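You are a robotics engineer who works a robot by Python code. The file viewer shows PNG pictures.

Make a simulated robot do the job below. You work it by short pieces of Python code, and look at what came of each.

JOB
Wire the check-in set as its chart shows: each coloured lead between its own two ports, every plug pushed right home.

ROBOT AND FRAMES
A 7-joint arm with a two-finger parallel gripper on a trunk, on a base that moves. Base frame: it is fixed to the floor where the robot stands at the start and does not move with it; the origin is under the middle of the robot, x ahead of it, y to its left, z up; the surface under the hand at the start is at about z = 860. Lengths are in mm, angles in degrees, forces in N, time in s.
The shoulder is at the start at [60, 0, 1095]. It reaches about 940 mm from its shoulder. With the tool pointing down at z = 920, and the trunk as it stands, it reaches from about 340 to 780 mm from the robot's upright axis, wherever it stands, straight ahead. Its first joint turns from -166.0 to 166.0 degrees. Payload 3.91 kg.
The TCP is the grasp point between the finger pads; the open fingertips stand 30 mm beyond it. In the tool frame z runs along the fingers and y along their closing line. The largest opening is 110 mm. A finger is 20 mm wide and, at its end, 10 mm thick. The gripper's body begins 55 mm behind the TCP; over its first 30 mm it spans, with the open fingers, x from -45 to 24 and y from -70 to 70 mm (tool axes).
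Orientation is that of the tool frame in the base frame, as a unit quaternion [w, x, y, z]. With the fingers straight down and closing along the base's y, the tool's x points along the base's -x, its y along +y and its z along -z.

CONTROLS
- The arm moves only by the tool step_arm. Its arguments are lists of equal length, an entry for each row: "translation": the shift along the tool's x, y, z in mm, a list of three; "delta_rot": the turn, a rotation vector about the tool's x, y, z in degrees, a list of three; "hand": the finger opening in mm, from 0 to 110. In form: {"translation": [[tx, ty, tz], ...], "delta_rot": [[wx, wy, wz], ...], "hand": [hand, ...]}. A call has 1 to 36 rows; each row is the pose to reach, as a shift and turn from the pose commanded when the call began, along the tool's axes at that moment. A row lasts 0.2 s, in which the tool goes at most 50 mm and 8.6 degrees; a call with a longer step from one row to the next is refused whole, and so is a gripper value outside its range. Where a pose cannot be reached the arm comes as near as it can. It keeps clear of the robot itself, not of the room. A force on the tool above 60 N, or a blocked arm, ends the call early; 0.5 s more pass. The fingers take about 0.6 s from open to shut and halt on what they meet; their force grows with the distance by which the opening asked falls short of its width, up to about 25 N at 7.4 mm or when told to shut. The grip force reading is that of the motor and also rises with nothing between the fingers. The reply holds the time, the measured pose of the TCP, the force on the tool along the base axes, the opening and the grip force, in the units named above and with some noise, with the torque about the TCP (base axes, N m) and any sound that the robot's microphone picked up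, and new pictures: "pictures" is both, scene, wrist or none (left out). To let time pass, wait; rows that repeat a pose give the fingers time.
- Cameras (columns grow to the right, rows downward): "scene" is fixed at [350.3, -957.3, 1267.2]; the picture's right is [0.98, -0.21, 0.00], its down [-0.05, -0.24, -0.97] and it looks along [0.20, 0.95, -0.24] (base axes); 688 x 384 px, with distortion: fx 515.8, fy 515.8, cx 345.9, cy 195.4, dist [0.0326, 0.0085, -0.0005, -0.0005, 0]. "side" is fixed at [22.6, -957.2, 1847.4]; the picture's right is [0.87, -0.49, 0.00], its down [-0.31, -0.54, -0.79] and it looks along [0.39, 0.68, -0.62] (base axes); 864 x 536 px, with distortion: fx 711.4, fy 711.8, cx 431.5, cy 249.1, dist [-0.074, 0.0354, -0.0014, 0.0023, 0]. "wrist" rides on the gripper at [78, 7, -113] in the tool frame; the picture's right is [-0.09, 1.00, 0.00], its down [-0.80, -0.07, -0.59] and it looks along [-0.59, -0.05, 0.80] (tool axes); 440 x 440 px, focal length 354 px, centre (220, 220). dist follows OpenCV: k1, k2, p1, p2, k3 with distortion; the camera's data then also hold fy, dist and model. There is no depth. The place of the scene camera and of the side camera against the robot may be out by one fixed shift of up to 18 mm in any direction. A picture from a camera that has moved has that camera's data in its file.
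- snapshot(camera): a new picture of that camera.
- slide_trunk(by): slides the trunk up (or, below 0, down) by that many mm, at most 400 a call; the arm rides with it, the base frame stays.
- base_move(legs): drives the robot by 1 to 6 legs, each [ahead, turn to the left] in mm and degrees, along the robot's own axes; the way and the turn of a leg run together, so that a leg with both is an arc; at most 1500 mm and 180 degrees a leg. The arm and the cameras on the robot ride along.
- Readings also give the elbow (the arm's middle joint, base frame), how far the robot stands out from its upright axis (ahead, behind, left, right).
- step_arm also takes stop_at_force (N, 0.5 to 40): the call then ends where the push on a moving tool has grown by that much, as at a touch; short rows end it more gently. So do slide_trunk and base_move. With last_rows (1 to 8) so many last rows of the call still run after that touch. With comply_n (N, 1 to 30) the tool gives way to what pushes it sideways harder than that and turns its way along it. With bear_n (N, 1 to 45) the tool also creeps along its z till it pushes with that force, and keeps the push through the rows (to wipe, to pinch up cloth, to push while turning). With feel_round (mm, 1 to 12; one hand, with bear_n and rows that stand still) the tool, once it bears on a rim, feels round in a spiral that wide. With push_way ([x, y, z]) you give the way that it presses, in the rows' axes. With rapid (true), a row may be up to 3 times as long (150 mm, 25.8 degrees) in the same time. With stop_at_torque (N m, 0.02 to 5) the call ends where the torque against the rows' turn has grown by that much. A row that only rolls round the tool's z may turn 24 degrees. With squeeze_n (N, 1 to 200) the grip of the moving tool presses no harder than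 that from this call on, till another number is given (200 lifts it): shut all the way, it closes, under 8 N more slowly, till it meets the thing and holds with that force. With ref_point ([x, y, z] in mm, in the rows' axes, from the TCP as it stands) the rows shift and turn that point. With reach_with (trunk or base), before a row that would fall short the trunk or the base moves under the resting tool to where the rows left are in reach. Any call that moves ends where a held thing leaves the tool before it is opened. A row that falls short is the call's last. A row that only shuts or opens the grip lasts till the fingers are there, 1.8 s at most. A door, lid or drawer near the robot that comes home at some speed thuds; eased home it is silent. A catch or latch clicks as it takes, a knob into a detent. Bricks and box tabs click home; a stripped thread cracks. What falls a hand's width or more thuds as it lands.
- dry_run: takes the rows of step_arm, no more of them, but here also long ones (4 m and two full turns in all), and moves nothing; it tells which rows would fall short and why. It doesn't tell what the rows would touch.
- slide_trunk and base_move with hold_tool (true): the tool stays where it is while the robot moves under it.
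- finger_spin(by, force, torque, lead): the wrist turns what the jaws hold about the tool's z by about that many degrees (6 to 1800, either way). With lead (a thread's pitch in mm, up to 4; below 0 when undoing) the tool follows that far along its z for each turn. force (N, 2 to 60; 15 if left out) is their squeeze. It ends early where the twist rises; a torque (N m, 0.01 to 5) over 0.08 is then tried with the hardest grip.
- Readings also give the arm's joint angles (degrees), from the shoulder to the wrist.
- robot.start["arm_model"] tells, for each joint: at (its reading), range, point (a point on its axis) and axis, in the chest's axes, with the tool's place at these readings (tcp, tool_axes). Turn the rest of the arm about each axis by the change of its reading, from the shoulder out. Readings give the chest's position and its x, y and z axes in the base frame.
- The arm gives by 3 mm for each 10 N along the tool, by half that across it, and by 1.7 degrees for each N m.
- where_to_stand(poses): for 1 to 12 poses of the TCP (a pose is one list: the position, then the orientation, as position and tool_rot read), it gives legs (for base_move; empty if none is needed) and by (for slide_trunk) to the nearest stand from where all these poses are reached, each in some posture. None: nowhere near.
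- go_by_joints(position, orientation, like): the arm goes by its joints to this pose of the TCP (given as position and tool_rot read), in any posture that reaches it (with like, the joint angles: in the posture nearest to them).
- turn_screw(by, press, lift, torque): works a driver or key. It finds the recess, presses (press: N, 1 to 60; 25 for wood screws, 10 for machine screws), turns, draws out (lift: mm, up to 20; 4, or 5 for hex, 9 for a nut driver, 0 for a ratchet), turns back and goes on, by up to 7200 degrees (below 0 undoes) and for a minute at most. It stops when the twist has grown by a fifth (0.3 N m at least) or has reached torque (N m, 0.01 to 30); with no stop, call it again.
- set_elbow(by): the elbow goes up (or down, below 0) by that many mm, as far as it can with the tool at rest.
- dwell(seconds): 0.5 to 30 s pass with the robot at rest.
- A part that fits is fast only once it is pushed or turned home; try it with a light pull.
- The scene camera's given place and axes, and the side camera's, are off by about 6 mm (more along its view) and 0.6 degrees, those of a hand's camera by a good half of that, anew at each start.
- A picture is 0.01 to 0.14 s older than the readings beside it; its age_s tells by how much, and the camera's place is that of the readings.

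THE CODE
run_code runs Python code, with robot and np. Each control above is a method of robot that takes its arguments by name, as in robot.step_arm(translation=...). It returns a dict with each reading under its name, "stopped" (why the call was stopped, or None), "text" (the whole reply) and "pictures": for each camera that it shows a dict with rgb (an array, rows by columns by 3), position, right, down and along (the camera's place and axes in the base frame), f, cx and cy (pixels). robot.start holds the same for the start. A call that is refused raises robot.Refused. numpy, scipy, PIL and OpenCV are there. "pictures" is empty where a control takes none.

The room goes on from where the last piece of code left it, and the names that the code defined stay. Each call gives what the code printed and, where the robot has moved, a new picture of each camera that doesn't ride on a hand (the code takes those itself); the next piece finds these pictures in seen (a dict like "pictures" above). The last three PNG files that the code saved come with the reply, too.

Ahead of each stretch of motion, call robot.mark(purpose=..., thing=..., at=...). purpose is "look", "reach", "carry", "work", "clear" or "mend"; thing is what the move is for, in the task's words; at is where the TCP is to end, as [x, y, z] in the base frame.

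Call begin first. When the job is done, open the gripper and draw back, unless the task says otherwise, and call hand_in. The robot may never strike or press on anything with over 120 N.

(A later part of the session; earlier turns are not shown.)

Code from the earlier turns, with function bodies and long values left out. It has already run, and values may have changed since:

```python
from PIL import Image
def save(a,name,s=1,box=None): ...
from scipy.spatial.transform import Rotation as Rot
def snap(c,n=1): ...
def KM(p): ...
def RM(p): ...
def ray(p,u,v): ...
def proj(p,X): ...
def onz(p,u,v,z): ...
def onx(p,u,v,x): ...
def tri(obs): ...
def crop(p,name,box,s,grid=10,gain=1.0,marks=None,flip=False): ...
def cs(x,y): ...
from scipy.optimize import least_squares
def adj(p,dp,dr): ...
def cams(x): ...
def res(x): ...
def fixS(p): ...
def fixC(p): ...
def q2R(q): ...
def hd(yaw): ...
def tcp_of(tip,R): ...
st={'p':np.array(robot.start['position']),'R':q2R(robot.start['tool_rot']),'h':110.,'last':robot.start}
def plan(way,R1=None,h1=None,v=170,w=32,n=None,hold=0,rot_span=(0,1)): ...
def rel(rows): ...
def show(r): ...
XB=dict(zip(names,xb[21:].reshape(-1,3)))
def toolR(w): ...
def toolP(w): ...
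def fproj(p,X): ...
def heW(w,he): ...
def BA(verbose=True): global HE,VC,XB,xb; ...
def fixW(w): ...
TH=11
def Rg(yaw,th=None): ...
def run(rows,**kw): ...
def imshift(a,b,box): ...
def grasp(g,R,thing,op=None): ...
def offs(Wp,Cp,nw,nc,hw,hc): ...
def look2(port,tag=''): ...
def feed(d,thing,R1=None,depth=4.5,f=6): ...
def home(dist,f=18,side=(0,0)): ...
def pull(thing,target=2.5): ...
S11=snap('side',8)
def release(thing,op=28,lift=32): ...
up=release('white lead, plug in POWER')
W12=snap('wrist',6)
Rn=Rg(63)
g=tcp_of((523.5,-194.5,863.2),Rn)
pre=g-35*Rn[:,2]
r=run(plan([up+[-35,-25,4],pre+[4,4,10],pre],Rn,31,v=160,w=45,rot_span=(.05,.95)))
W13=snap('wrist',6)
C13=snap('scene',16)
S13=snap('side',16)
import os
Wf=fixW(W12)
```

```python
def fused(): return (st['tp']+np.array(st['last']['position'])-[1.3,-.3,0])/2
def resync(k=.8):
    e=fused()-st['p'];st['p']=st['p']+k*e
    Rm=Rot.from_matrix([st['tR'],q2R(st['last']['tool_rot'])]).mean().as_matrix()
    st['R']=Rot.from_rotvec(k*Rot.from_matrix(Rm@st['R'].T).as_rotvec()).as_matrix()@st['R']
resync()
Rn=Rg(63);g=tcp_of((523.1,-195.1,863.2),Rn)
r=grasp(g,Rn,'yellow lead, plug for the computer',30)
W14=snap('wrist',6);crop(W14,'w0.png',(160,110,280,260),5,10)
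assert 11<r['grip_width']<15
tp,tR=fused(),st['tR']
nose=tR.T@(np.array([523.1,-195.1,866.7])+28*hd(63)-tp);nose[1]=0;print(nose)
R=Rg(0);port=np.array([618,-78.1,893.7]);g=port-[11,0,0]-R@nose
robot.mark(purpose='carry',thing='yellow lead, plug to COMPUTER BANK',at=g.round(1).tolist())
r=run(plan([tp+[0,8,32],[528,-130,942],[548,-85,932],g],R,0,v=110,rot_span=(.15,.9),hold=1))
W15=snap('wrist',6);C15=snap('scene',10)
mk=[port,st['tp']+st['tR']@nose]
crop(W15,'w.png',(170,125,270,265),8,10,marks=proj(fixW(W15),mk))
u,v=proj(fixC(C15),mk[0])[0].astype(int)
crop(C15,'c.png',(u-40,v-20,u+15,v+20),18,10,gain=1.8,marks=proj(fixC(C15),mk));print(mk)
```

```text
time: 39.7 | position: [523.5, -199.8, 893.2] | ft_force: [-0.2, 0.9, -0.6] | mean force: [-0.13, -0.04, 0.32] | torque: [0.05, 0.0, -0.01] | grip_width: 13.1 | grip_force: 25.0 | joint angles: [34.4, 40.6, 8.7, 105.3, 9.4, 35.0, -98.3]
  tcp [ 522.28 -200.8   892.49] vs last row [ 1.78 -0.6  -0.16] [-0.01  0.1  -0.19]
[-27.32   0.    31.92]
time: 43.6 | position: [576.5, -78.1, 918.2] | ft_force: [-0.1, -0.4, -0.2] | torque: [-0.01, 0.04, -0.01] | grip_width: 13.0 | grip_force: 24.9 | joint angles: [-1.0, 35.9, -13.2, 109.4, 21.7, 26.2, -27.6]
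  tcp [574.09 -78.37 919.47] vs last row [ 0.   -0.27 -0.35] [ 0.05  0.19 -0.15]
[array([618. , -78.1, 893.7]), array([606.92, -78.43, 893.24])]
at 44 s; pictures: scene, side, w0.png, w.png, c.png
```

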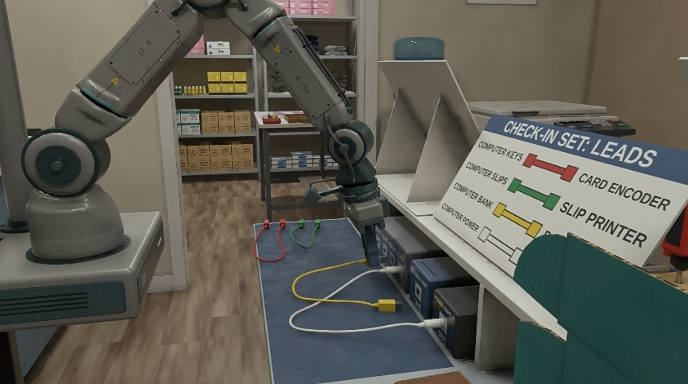

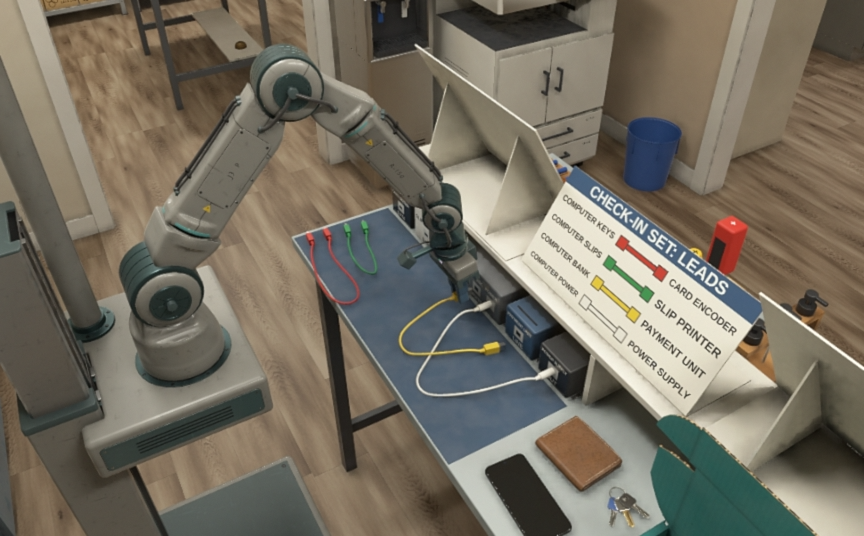

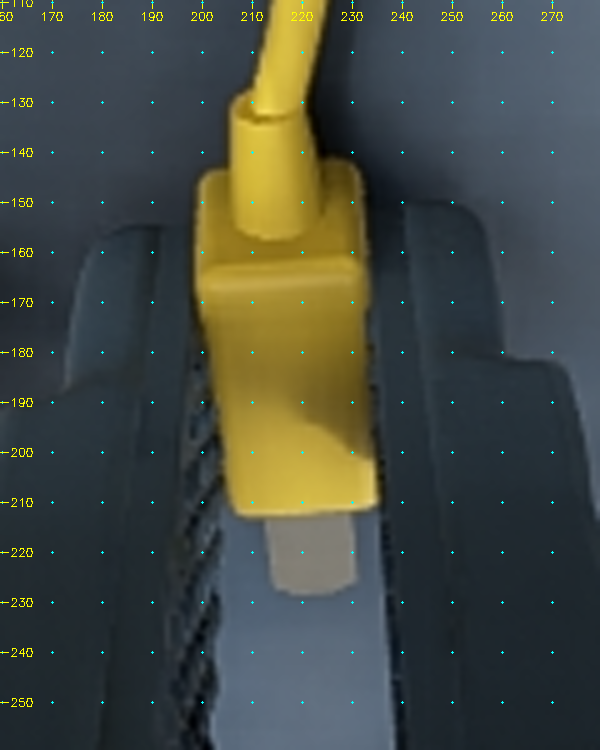

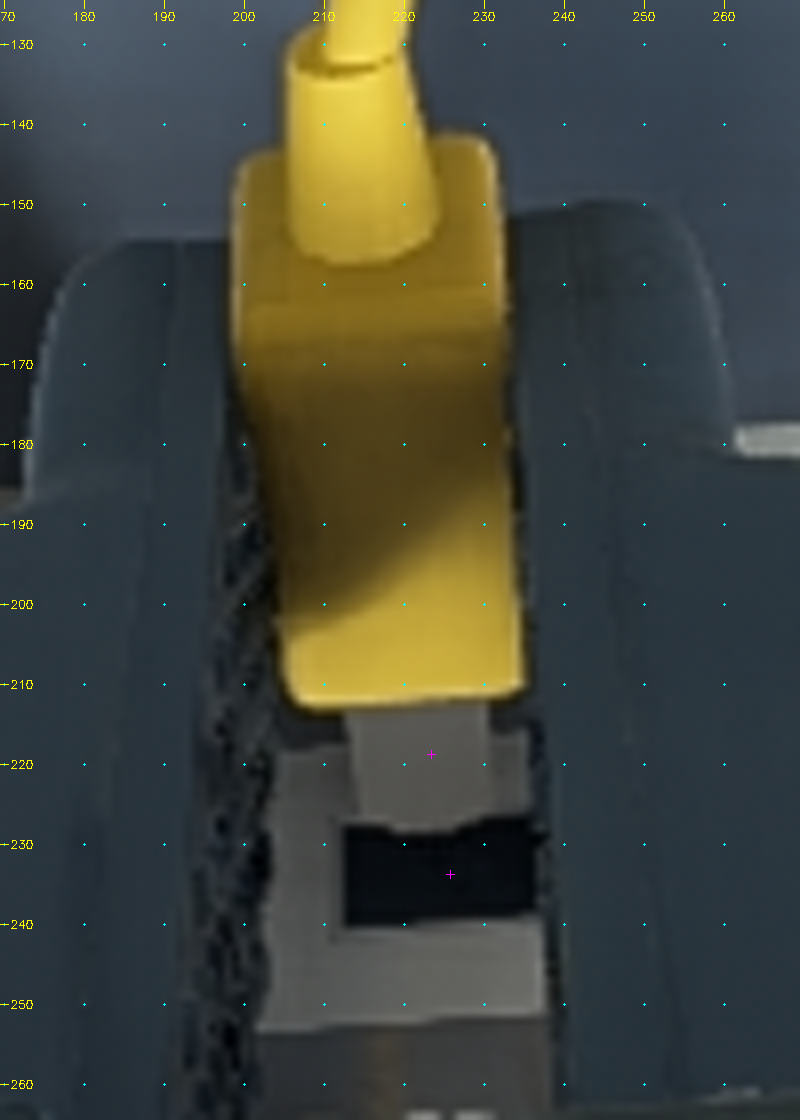

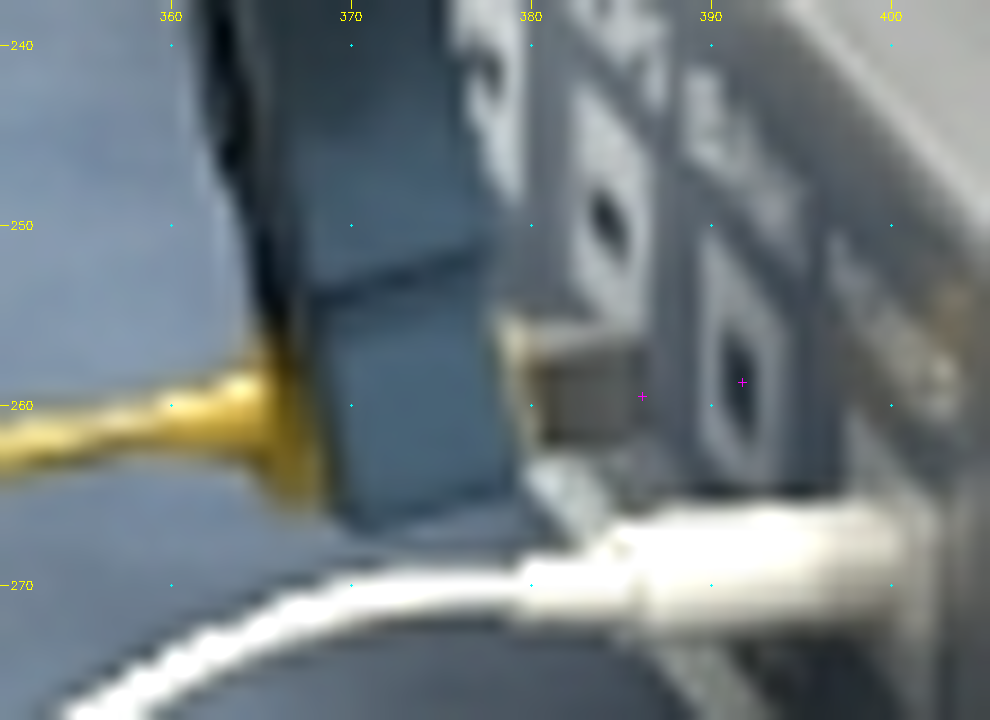

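```python
d=offs(W15,C15,(222.6,221.2),(386.5,258.6),(225.9,233.6),(391.6,258.8))
d=np.array([10.6,0.8,-1.0])
r,dep=feed(d,'yellow lead, plug into COMPUTER BANK',depth=7,f=5)
W16,C16=look2(XB['BANK'])
```

```text
nose [606.7  -78.87 895.02] [0.3, 0.3] port [617.85 -78.05 893.7 ] [0.1, 0.1] d [11.15  0.82 -1.31] nose in tool [-27.44  -0.44  30.14]
time: 46.0 | position: [586.6, -77.3, 918.1] | ft_force: [-1.4, 0.7, -0.2] | torque: [0.0, 0.01, 0.02] | grip_width: 13.0 | grip_force: 25.2 | joint angles: [-1.3, 37.2, -13.4, 107.1, 21.5, 27.2, -26.9] | stopped in row 9: the force on the tool changed by as much as was asked; the commanded pose now lies on the row's line, as far along as the tool got
  tcp [584.81 -76.66 917.7 ] vs last row [-6.88  0.64 -1.12] [-0.04  0.06 -0.11]
depth 0.1 moved [10.72  1.72 -1.77]
at 46 s; pictures: scene, side, w.png, c.png
```

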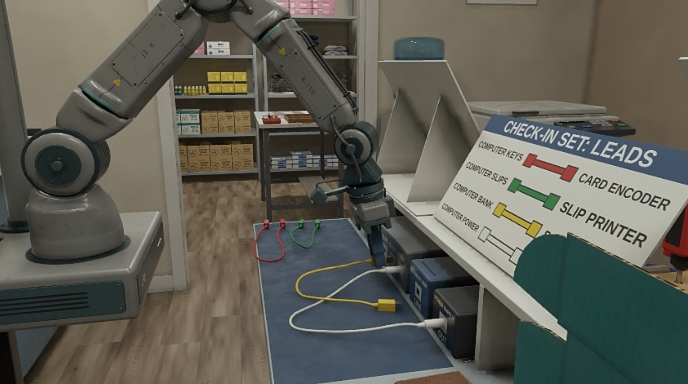

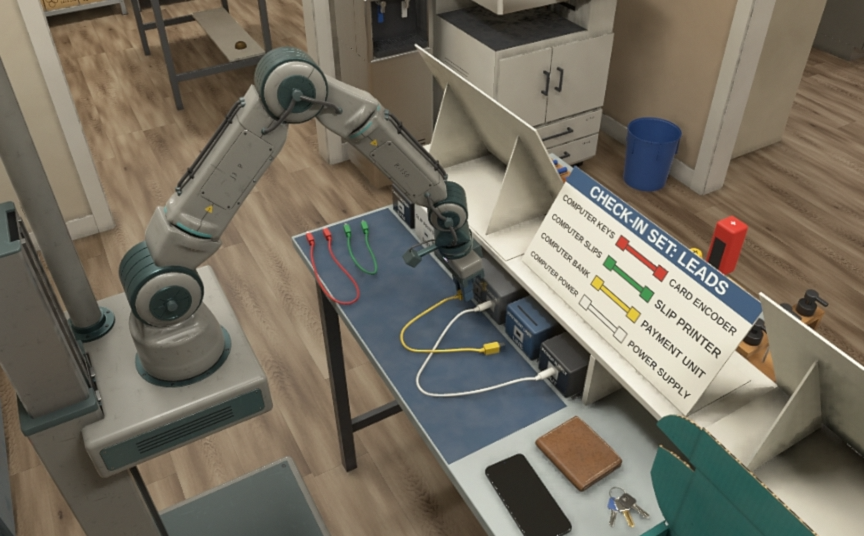

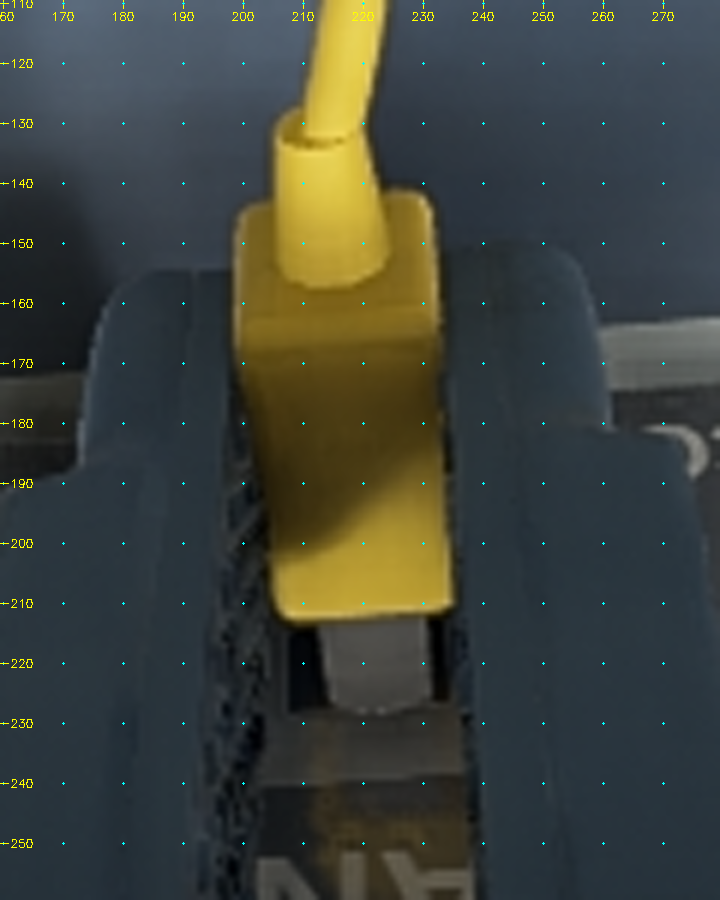

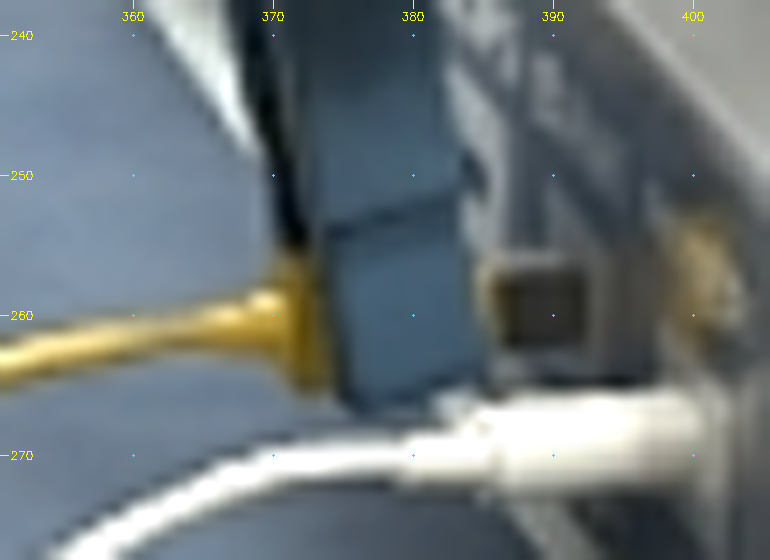

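```python
W16=snap('wrist',16)
crop(W16,'w.png',(195,200,245,250),18,10,gain=2.5)
crop(W15,'w1.png',(195,205,245,255),18,10,gain=2.0)
```

```text
at 46 s; pictures: w.png, w1.png
```

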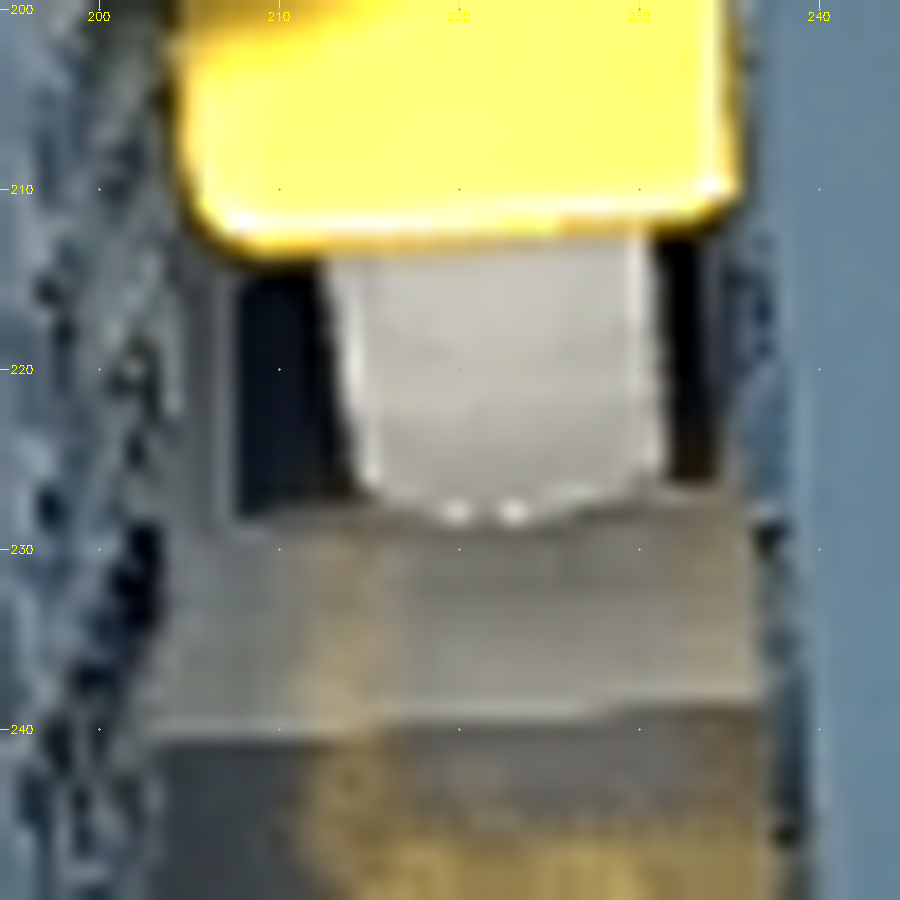

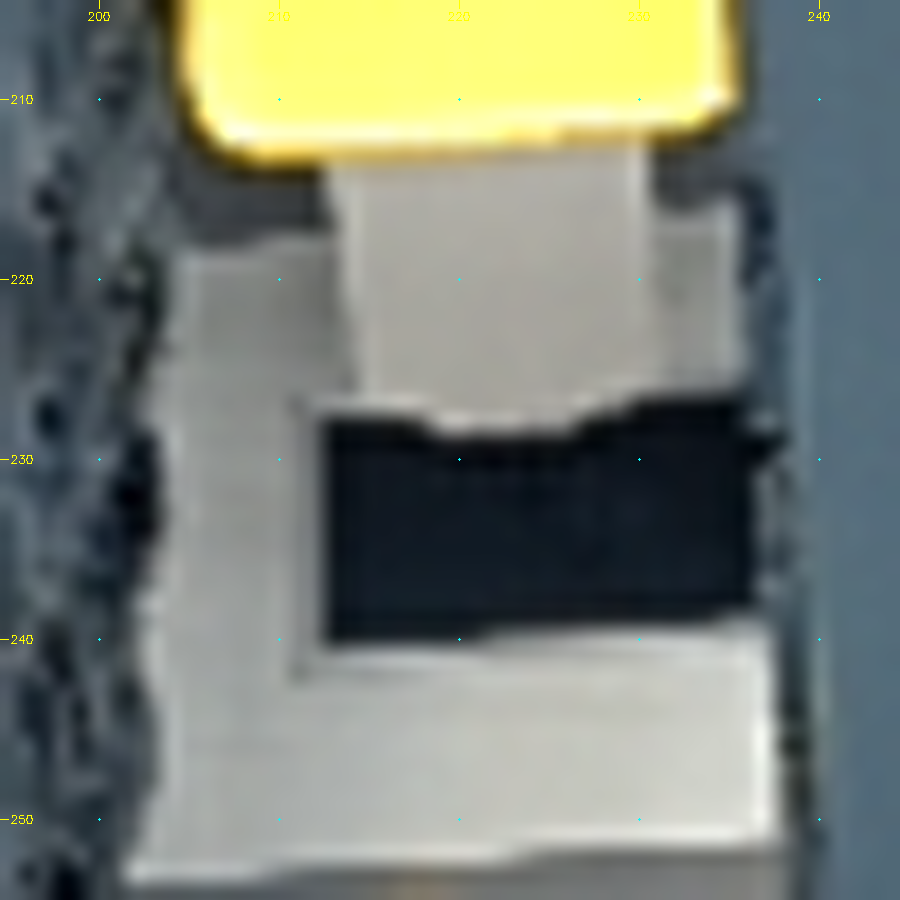

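```python
p0=st['p'].copy();R=st['R'];t0=fused()
robot.mark(purpose='work',thing='yellow lead, plug into COMPUTER BANK',at=(p0+[13,-1,0]).round(1).tolist())
r=run([(p0+[-1,-.5,-.2],R,0),(p0+[-.6,-1,-.4],R,0)])
p0=st['p'].copy()
r=run([(p0,R,0)]*4,bear_n=9,feel_round=2,push_way=(R.T@[1,0,0]).round(4).tolist())
print('moved',fused()-t0)
W17,C17=look2(XB['BANK'])
crop(W17,'w1.png',(195,200,245,250),14,10,gain=2.5)
```

```text
time: 46.7 | position: [587.0, -78.3, 916.9] | ft_force: [-0.9, 0.6, -1.1] | torque: [-0.01, -0.03, 0.0] | grip_width: 13.0 | grip_force: 24.9 | joint angles: [-1.1, 37.3, -13.2, 107.1, 21.5, 27.0, -27.1]
  tcp [585.53 -79.15 916.41] vs last row [ 1.32 -1.49 -0.9 ] [ 0.08  0.05 -0.02]
time: 63.7 | position: [587.2, -79.0, 917.9] | ft_force: [-8.0, 1.3, -1.6] | mean force: [-7.91, 0.2, 0.19] | torque: [0.06, 0.27, 0.06] | grip_width: 13.0 | grip_force: 24.2 | joint angles: [1.4, 37.3, -10.8, 106.3, 20.4, 28.3, -26.7] | the tool went since the first touch: [0.0, -0.7, 1.5]
  tcp [586.3  -79.48 918.32] vs last row [ 2.09 -1.82  1.02] [1.31 0.55 0.27]
moved [ 1.05 -2.26  0.21]
at 64 s; pictures: scene, side, w.png, c.png, w1.png
```

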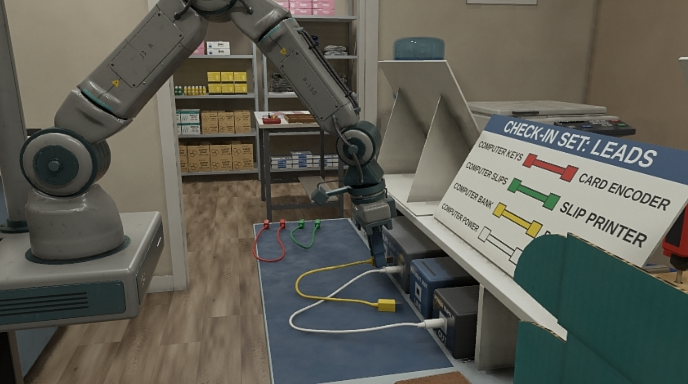

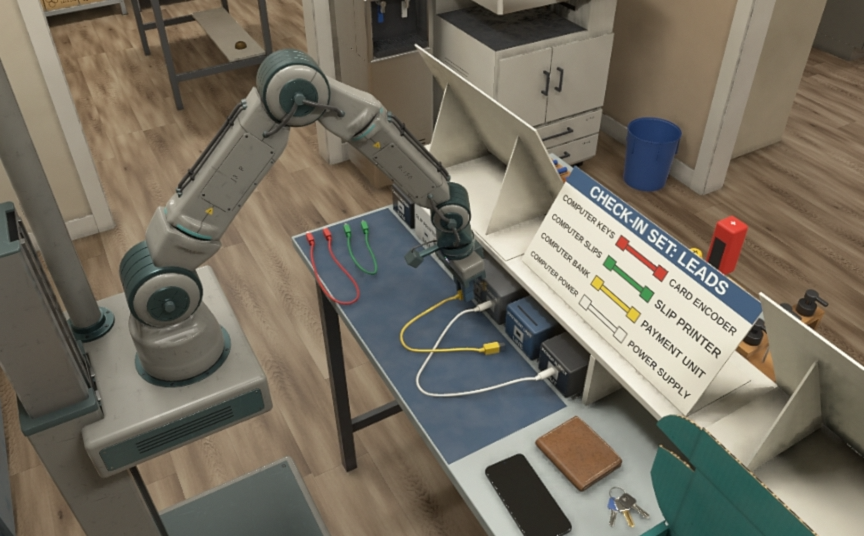

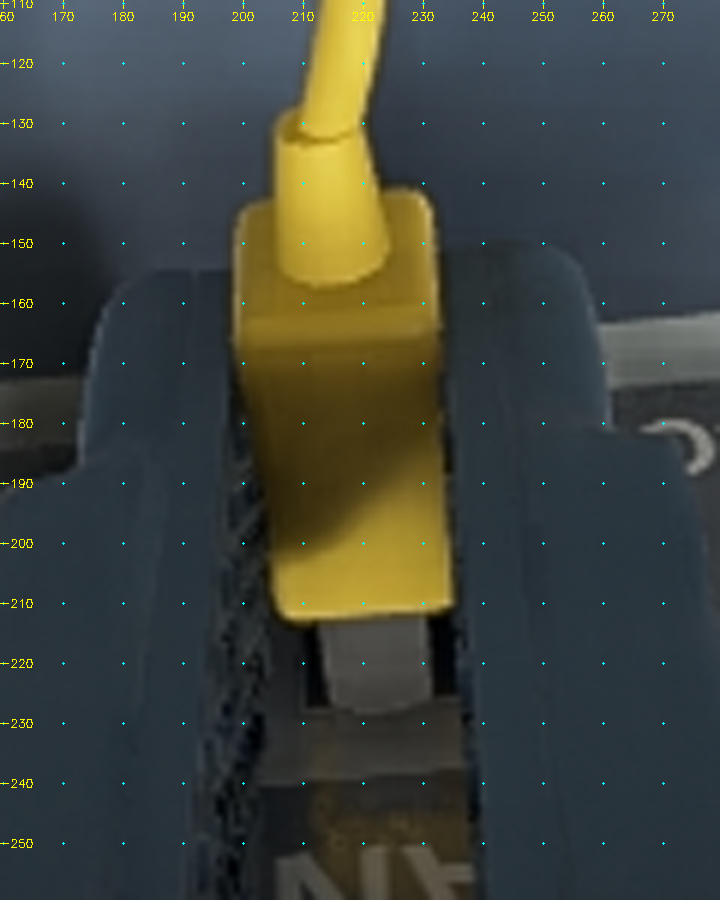

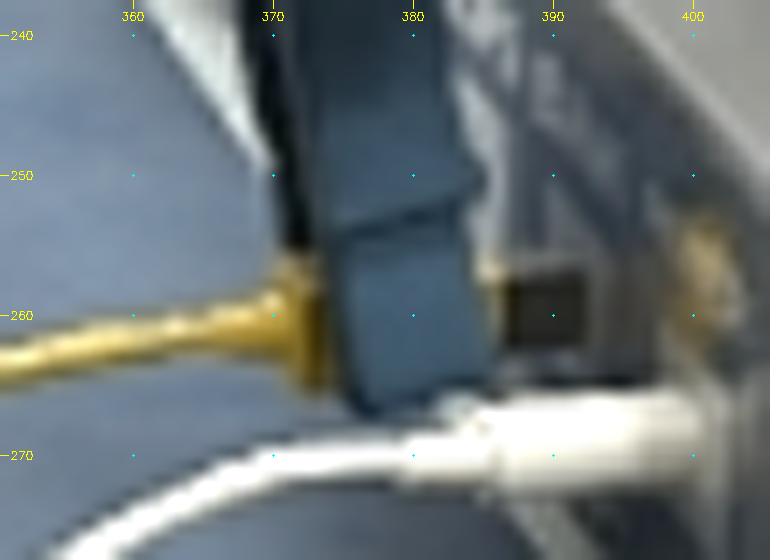

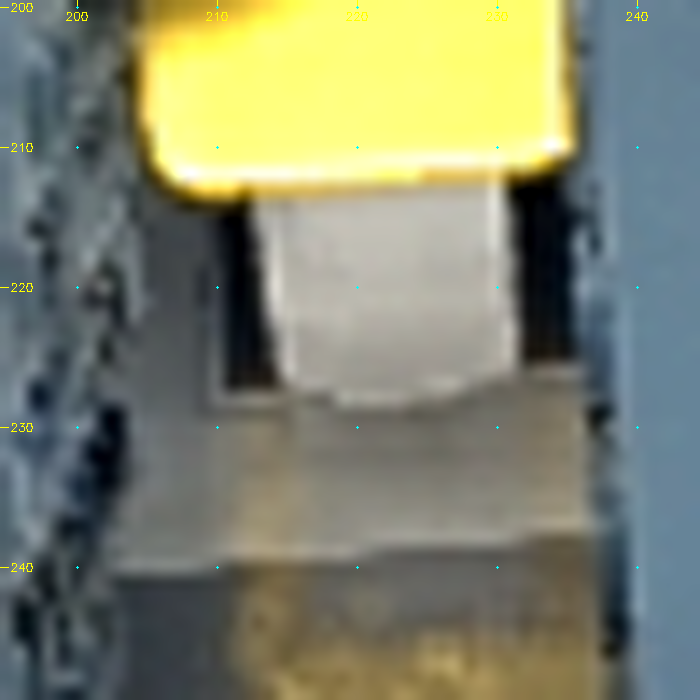

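```python
st['p']=fused()+[2.5,0,0]
R=Rg(0);g=tcp_of((567,-80,863.4),R)
robot.mark(purpose='mend',thing='yellow lead, plug set down to be tipped flat',at=g.round(1).tolist())
r=run(plan([st['p']+[-12,0,-1],g+[0,0,4]],R,0,v=60));resync(1)
r=run(plan([g+[0,0,-.3]],R,0,n=3),stop_at_force=3)
if not r['stopped']: resync(.5)
W18=snap('wrist',6);C18=snap('scene',8)
tp=fused();tR=st['tR'];print('tip',tp+tR@[0,0,30])
crop(W18,'w.png',(0,0,440,300),3,20)
```

```text
time: 65.2 | position: [563.7, -82.3, 897.3] | ft_force: [0.4, 0.5, 0.0] | torque: [0.03, 0.02, -0.01] | grip_width: 13.0 | grip_force: 25.1 | joint angles: [0.8, 36.9, -10.8, 112.7, 20.3, 20.1, -26.9]
  tcp [561.67 -81.38 897.05] vs last row [ 0.4  -1.38  0.2 ] [-1.28 -0.79 -0.43]
time: 66.3 | position: [564.7, -80.0, 892.3] | ft_force: [0.3, 0.2, -0.2] | torque: [0.01, -0.01, 0.02] | grip_width: 13.0 | grip_force: 25.1 | joint angles: [2.6, 37.7, -9.1, 111.7, 20.8, 21.6, -28.1]
  tcp [563.7  -79.64 894.03] vs last row [2.42 0.36 1.48] [0.2  0.32 0.07]
tip [569.11 -79.56 863.69]
at 66 s; pictures: scene, side, w.png
```

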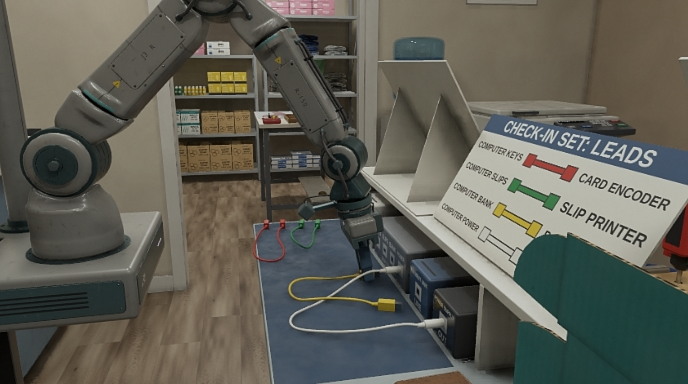

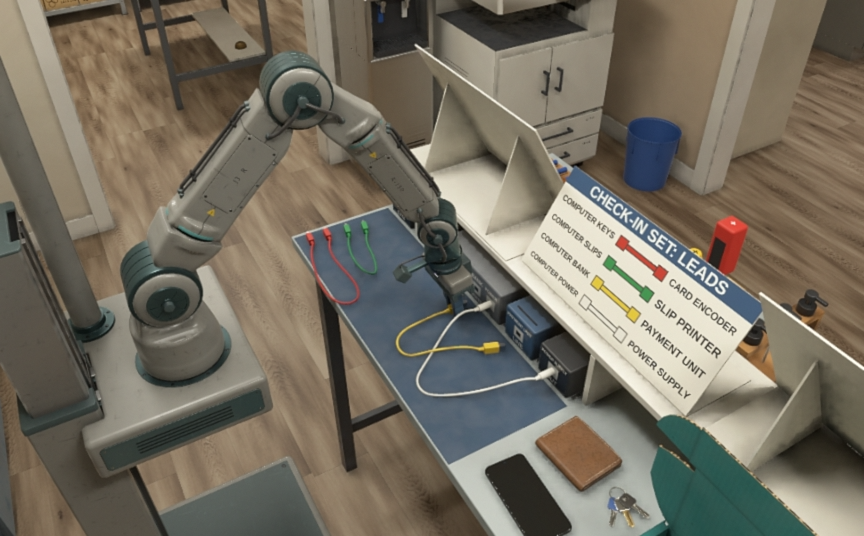

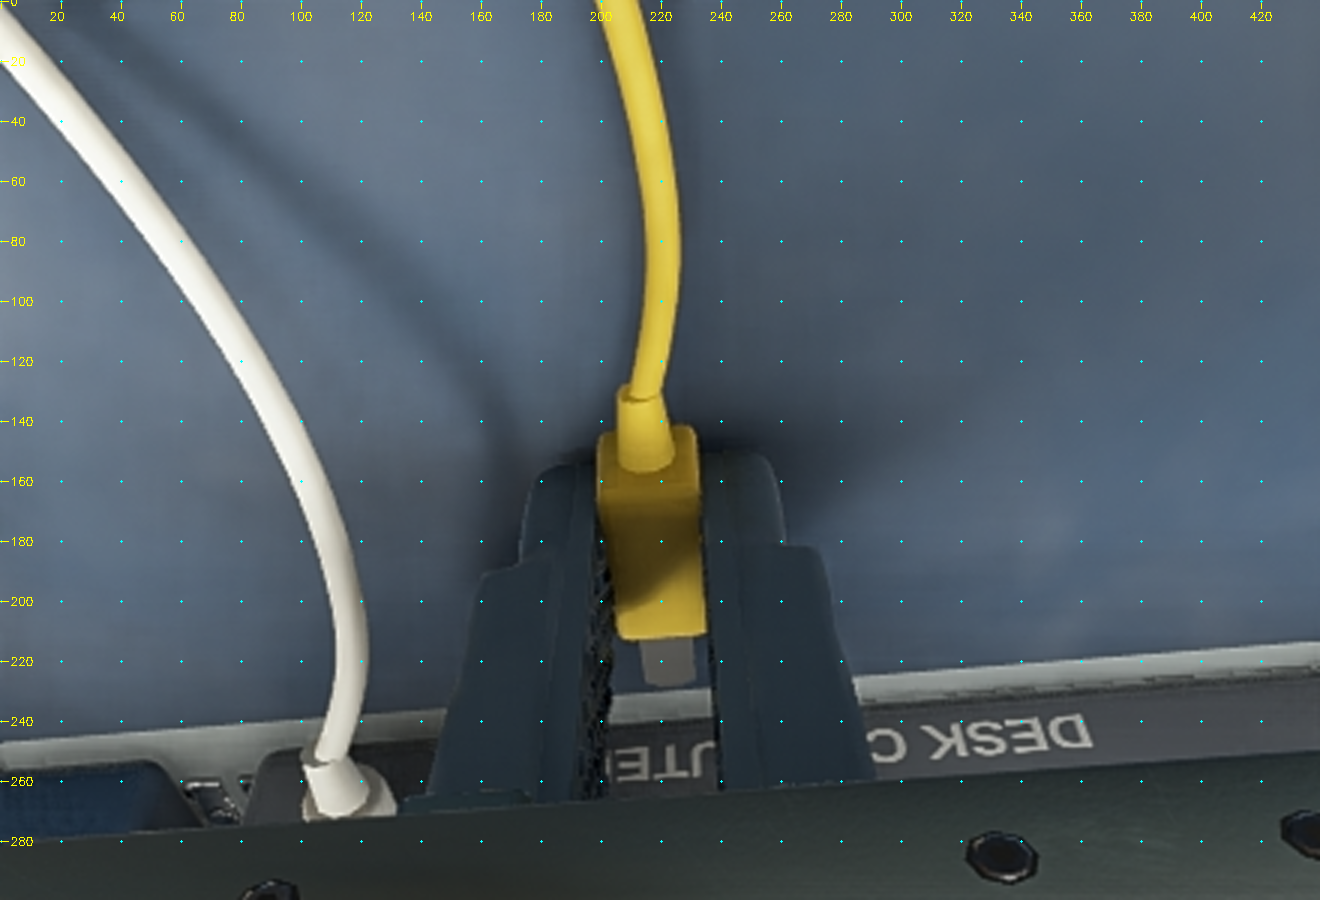

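```python
resync(.7)
c=np.array([569.3,-79.8,0]);ZM=859.4
def flickpose(c,yaw,sgn,w,s,h,op,fw=3):
    """sgn +1: tips to the plug's left. s: pad travel past first touch; h: height of pad's lowest corner over mat"""
    R=Rg(yaw);L=hd(yaw+90)
    tip=np.array([c[0],c[1],ZM+h+10*np.sin(np.radians(TH))])+fw*hd(yaw)+sgn*L*(-w/2+s+op/2)
    return tcp_of(tip,R),R,op
p0=st['p'].copy();R=st['R'];a=flickpose(c,0,1,14,-3,9.5,36)
robot.mark(purpose='mend',thing='yellow lead, plug set down to be tipped flat',at=a[0].round(1).tolist())
r=run([(p0,R,22),(p0+[0,0,.5],R,32),(p0+(a[0]-p0)*[.4,.2,.4],R,36),(p0+(a[0]-p0)*[.8,.6,.8],R,36),a])
W19=snap('wrist',6);crop(W19,'w.png',(140,100,300,260),6,10,marks=proj(fixW(W19),[c+[dx,dy,875] for dx in(-14,14) for dy in(-7,7)]))
```

```text
time: 68.2 | position: [568.2, -72.8, 898.9] | ft_force: [0.6, 0.0, 0.3] | torque: [-0.02, 0.0, -0.01] | grip_width: 35.9 | grip_force: 0.0 | joint angles: [1.1, 36.8, -9.7, 111.7, 20.5, 22.0, -26.8]
  tcp [566.13 -72.66 899.78] vs last row [-0.45 -0.86 -0.48] [ 0.13 -0.23  0.13]
at 68 s; pictures: scene, side, w.png
```

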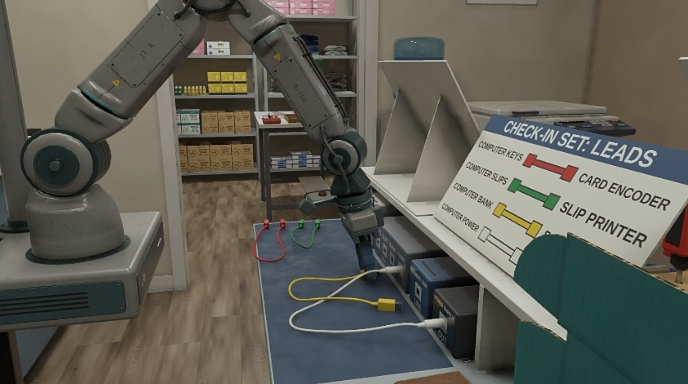

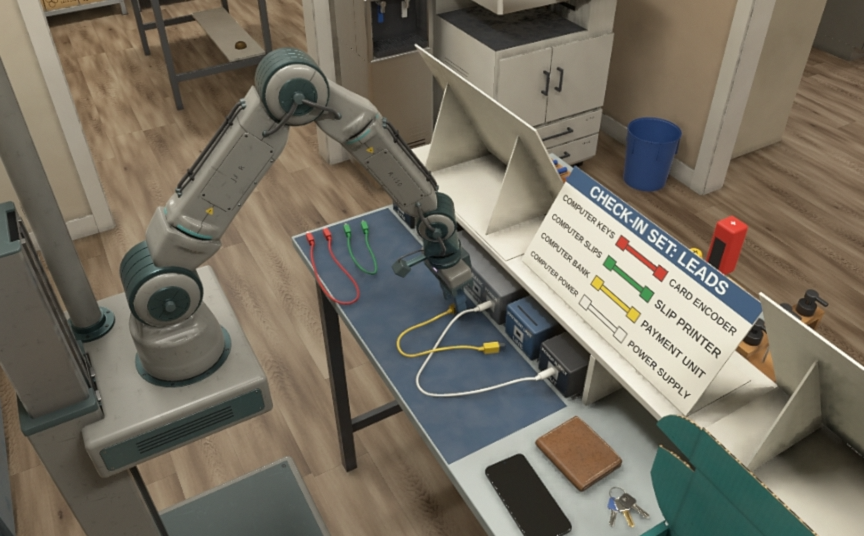

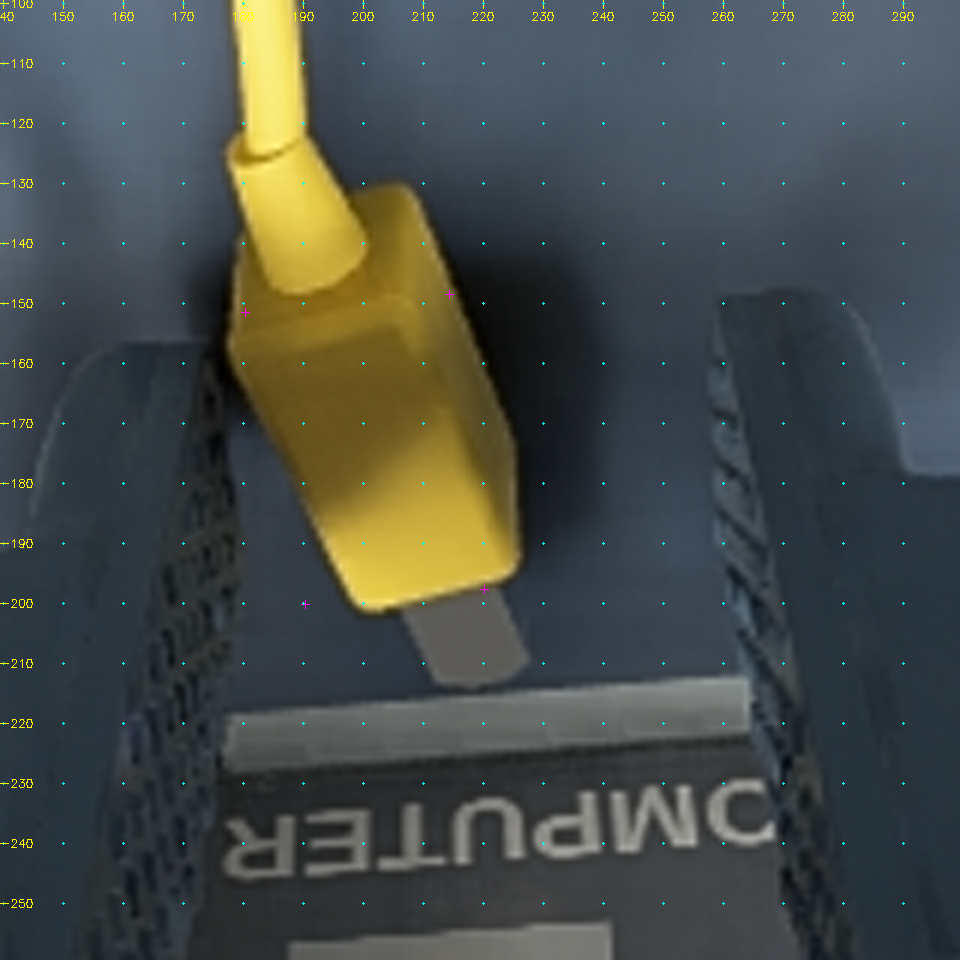

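```python
def topfit(w,px,z):
    Q=np.array([onz(fixW(w),*a,z) for a in px]);c=Q.mean(0)+(fused()-toolP(w));d=(Q[2]+Q[3]-Q[0]-Q[1])/2
    yaw=np.degrees(np.arctan2(d[1],d[0]));print('centre',c,'yaw',round(yaw,1),'len',np.linalg.norm(d).round(1),'w',np.linalg.norm(Q[1]-Q[0]).round(1),np.linalg.norm(Q[2]-Q[3]).round(1));return c,yaw
def flickrows(c,yaw,sgn,w,op=36):
    return [flickpose(c,yaw,sgn,w,s,h,op) for s,h in[(-2,9.5),(0,10.3),(2,12.3),(4.5,14.3),(7.5,16),(11,17),(15,17.7),(19.5,18),(23,18.2)]]
resync(.7)
c,yaw=topfit(W19,[(177.5,158.5),(208.5,151),(226.3,195),(198.5,202)],875)
rows=flickrows(c,yaw,1,14)
robot.mark(purpose='work',thing='yellow lead, tip the plug onto its wide face',at=rows[-1][0].round(1).tolist())
r=run(plan([rows[0][0]],rows[0][1],36,n=3)+rows[1:])
W20=snap('wrist',6);crop(W20,'w.png',(120,80,320,260),5,10)
```

```text
centre [570.75 -79.17 874.56] yaw 11.9 len 26.4 w 13.5 13.7
time: 70.8 | position: [562.1, -45.7, 911.3] | ft_force: [-0.5, 0.5, 0.1] | torque: [-0.01, 0.02, 0.03] | grip_width: 35.9 | grip_force: 0.0 | joint angles: [1.8, 34.7, -6.0, 113.1, 17.1, 22.5, -33.1]
  tcp [561.29 -45.26 910.27] vs last row [0.19 1.2  1.31] [-0.31 -0.14 -0.29]
at 71 s; pictures: scene, side, w.png
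```

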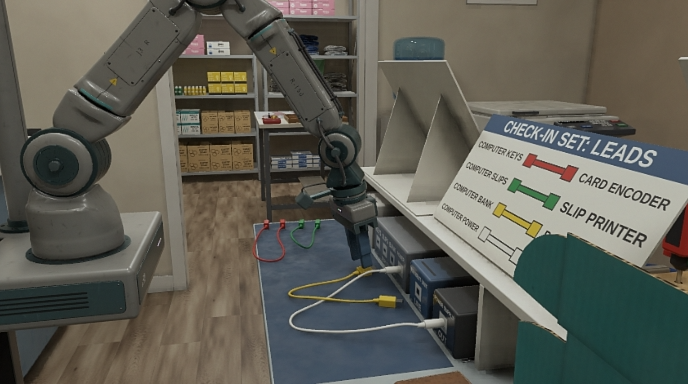

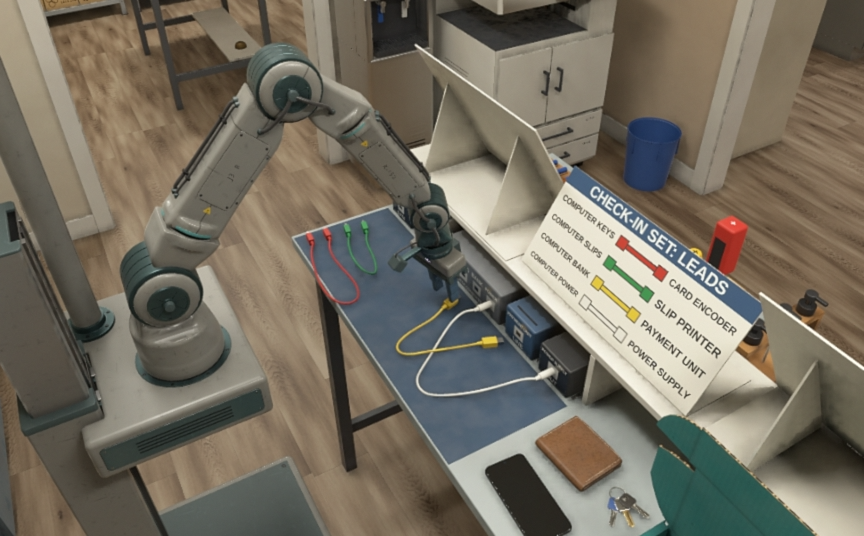

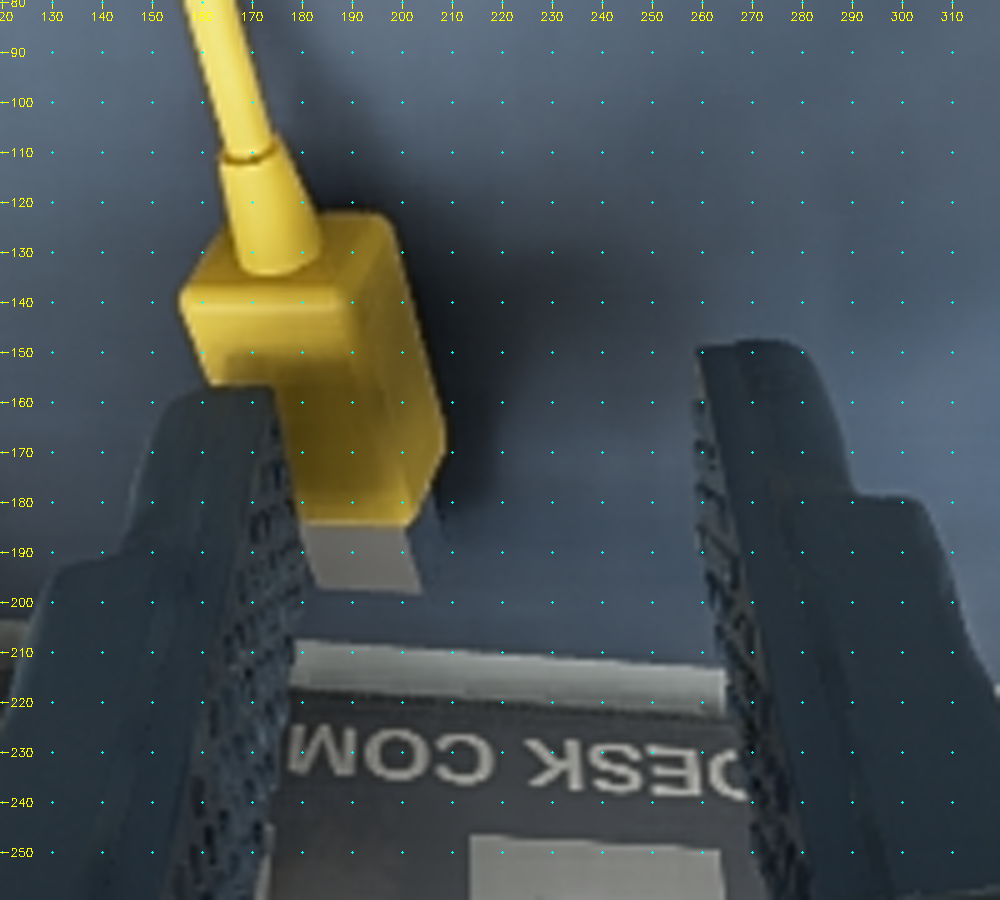

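```python
def boxpts(c,yaw,w,H,nw,nh,nl,z0=859.0):
    h,L=hd(yaw),hd(yaw+90);o=np.array([c[0],c[1],z0]);e=np.array([0,0,1.])
    return [o+a*14*h+b*w/2*L+z*e for a in(-1,1) for b in(-1,1) for z in(0,H)]+[o+(14+nl)*h+b*nw/2*L+(H/2+nh/2)*e for b in(-1,1)]+[o-24*h+H/2*e]
resync(.8)
c,yaw=topfit(W20,[(155,139),(189.5,139),(202,185),(171,185)],873.3)
crop(W20,'w.png',(130,95,250,215),7,10,marks=proj(fixW(W20),boxpts(c-(fused()-toolP(W20)),yaw,16,14,11.7,5,14)))
C20=snap('scene',12);S20=snap('side',12)
crop(C20,'c.png',(340,255,420,320),12,10,gain=1.4);crop(S20,'s.png',(430,290,520,360),12,10)
```

```text
centre [569.17 -61.99 873.8 ] yaw 15.7 len 27.3 w 15.1 15.3
at 71 s; pictures: w.png, c.png, s.png
```

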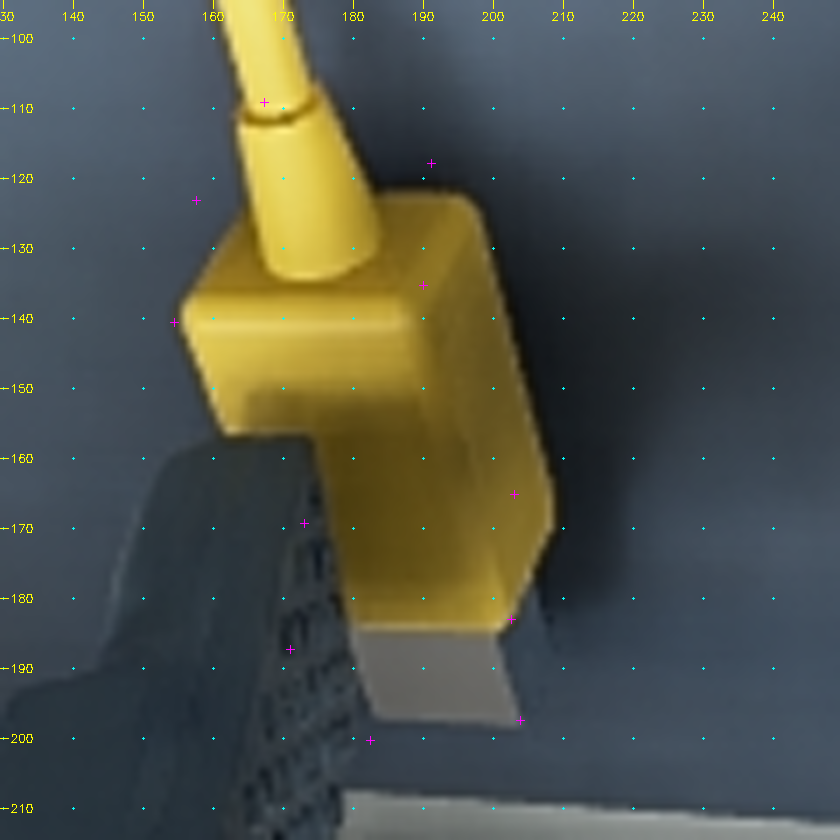

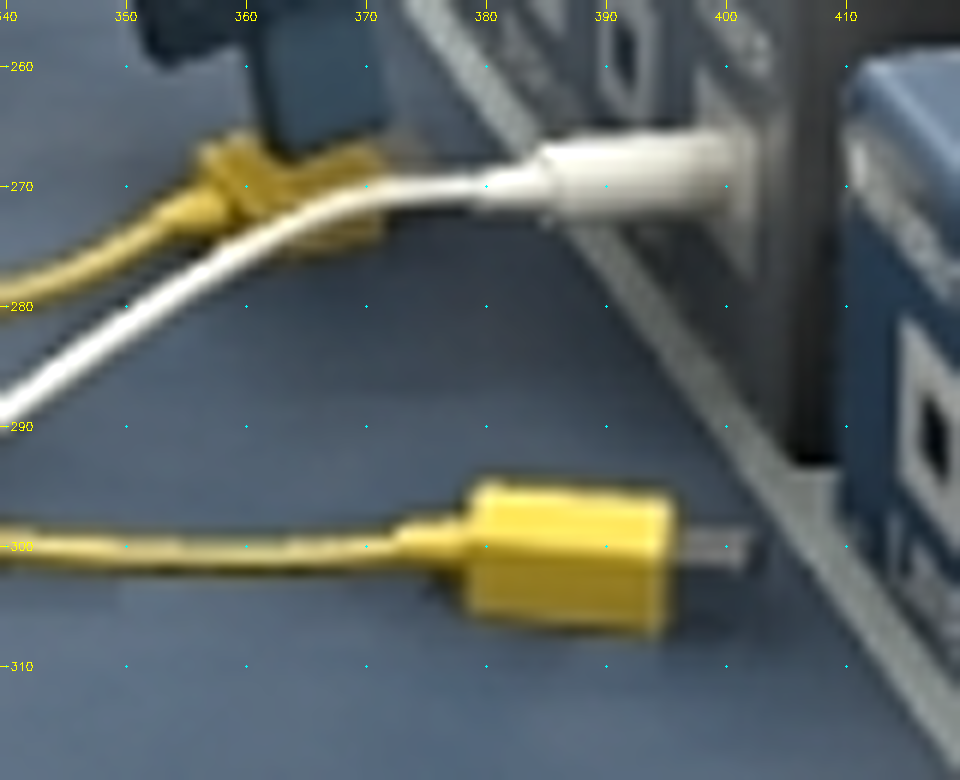

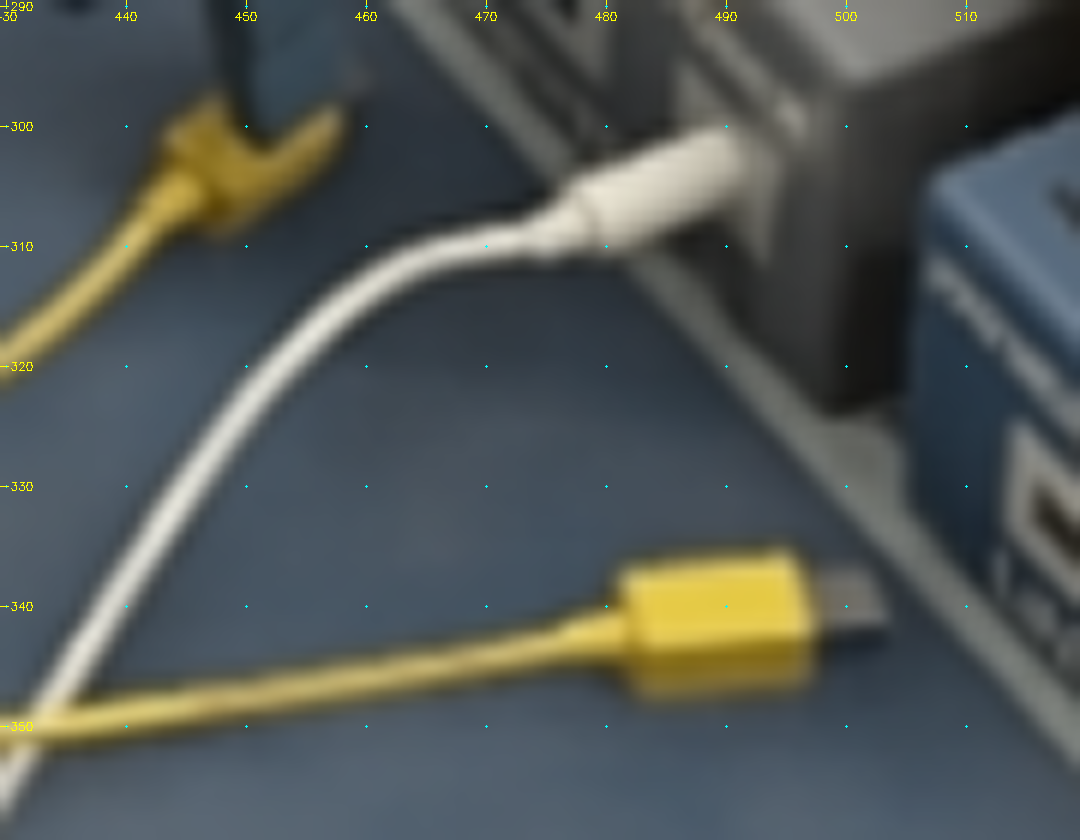

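```python
W21=snap('wrist',8)
crop(W21,'w.png',(130,95,250,215),7,10,gain=1.3)
crop(W21,'w2.png',(0,0,440,300),3,20)
Wf=fixW(W21)
def pose(x): return Rot.from_euler('ZYX',x[3:6],degrees=True).as_matrix()
mp=np.array([(-13.7,-7.7,6.7),(-13.7,7.7,6.7),(13.7,7.7,6.7),(-13.7,7.7,-6.7),(13.7,7.7,-6.7),(28,5.85,2.3),(-24,0,0)])
px=np.array([(155.3,138.7),(188.7,138.5),(201.7,184.8),(197,122.5),(208.8,169.5),(204,198.3),(168.7,108.8)])
s=least_squares(lambda x:np.r_[(fproj(Wf,x[:3]+mp@pose(x).T)-px).ravel(),(x[2]-867.5)/1],[569,-62,867,15,0,0]);print(s.x,s.fun)
print(toolP(W21)+toolR(W21)@[10,-18,30],toolP(W21)+toolR(W21)@[10,-28,30], s.x[:3]+pose(s.x)@[-6,-8,7])
```

```text
[568.49 -60.71 867.24  15.93   0.16  14.88] [ 0.16 -0.   -0.74  0.39 -0.84  0.87 -0.46 -1.36 -0.91 -1.79  1.29  1.49
  1.46  0.5  -0.26]
[560.88 -64.06 879.02] [562.88 -73.85 879.08] [565.34 -71.52 871.97]
at 71 s; pictures: w.png, w2.png
```

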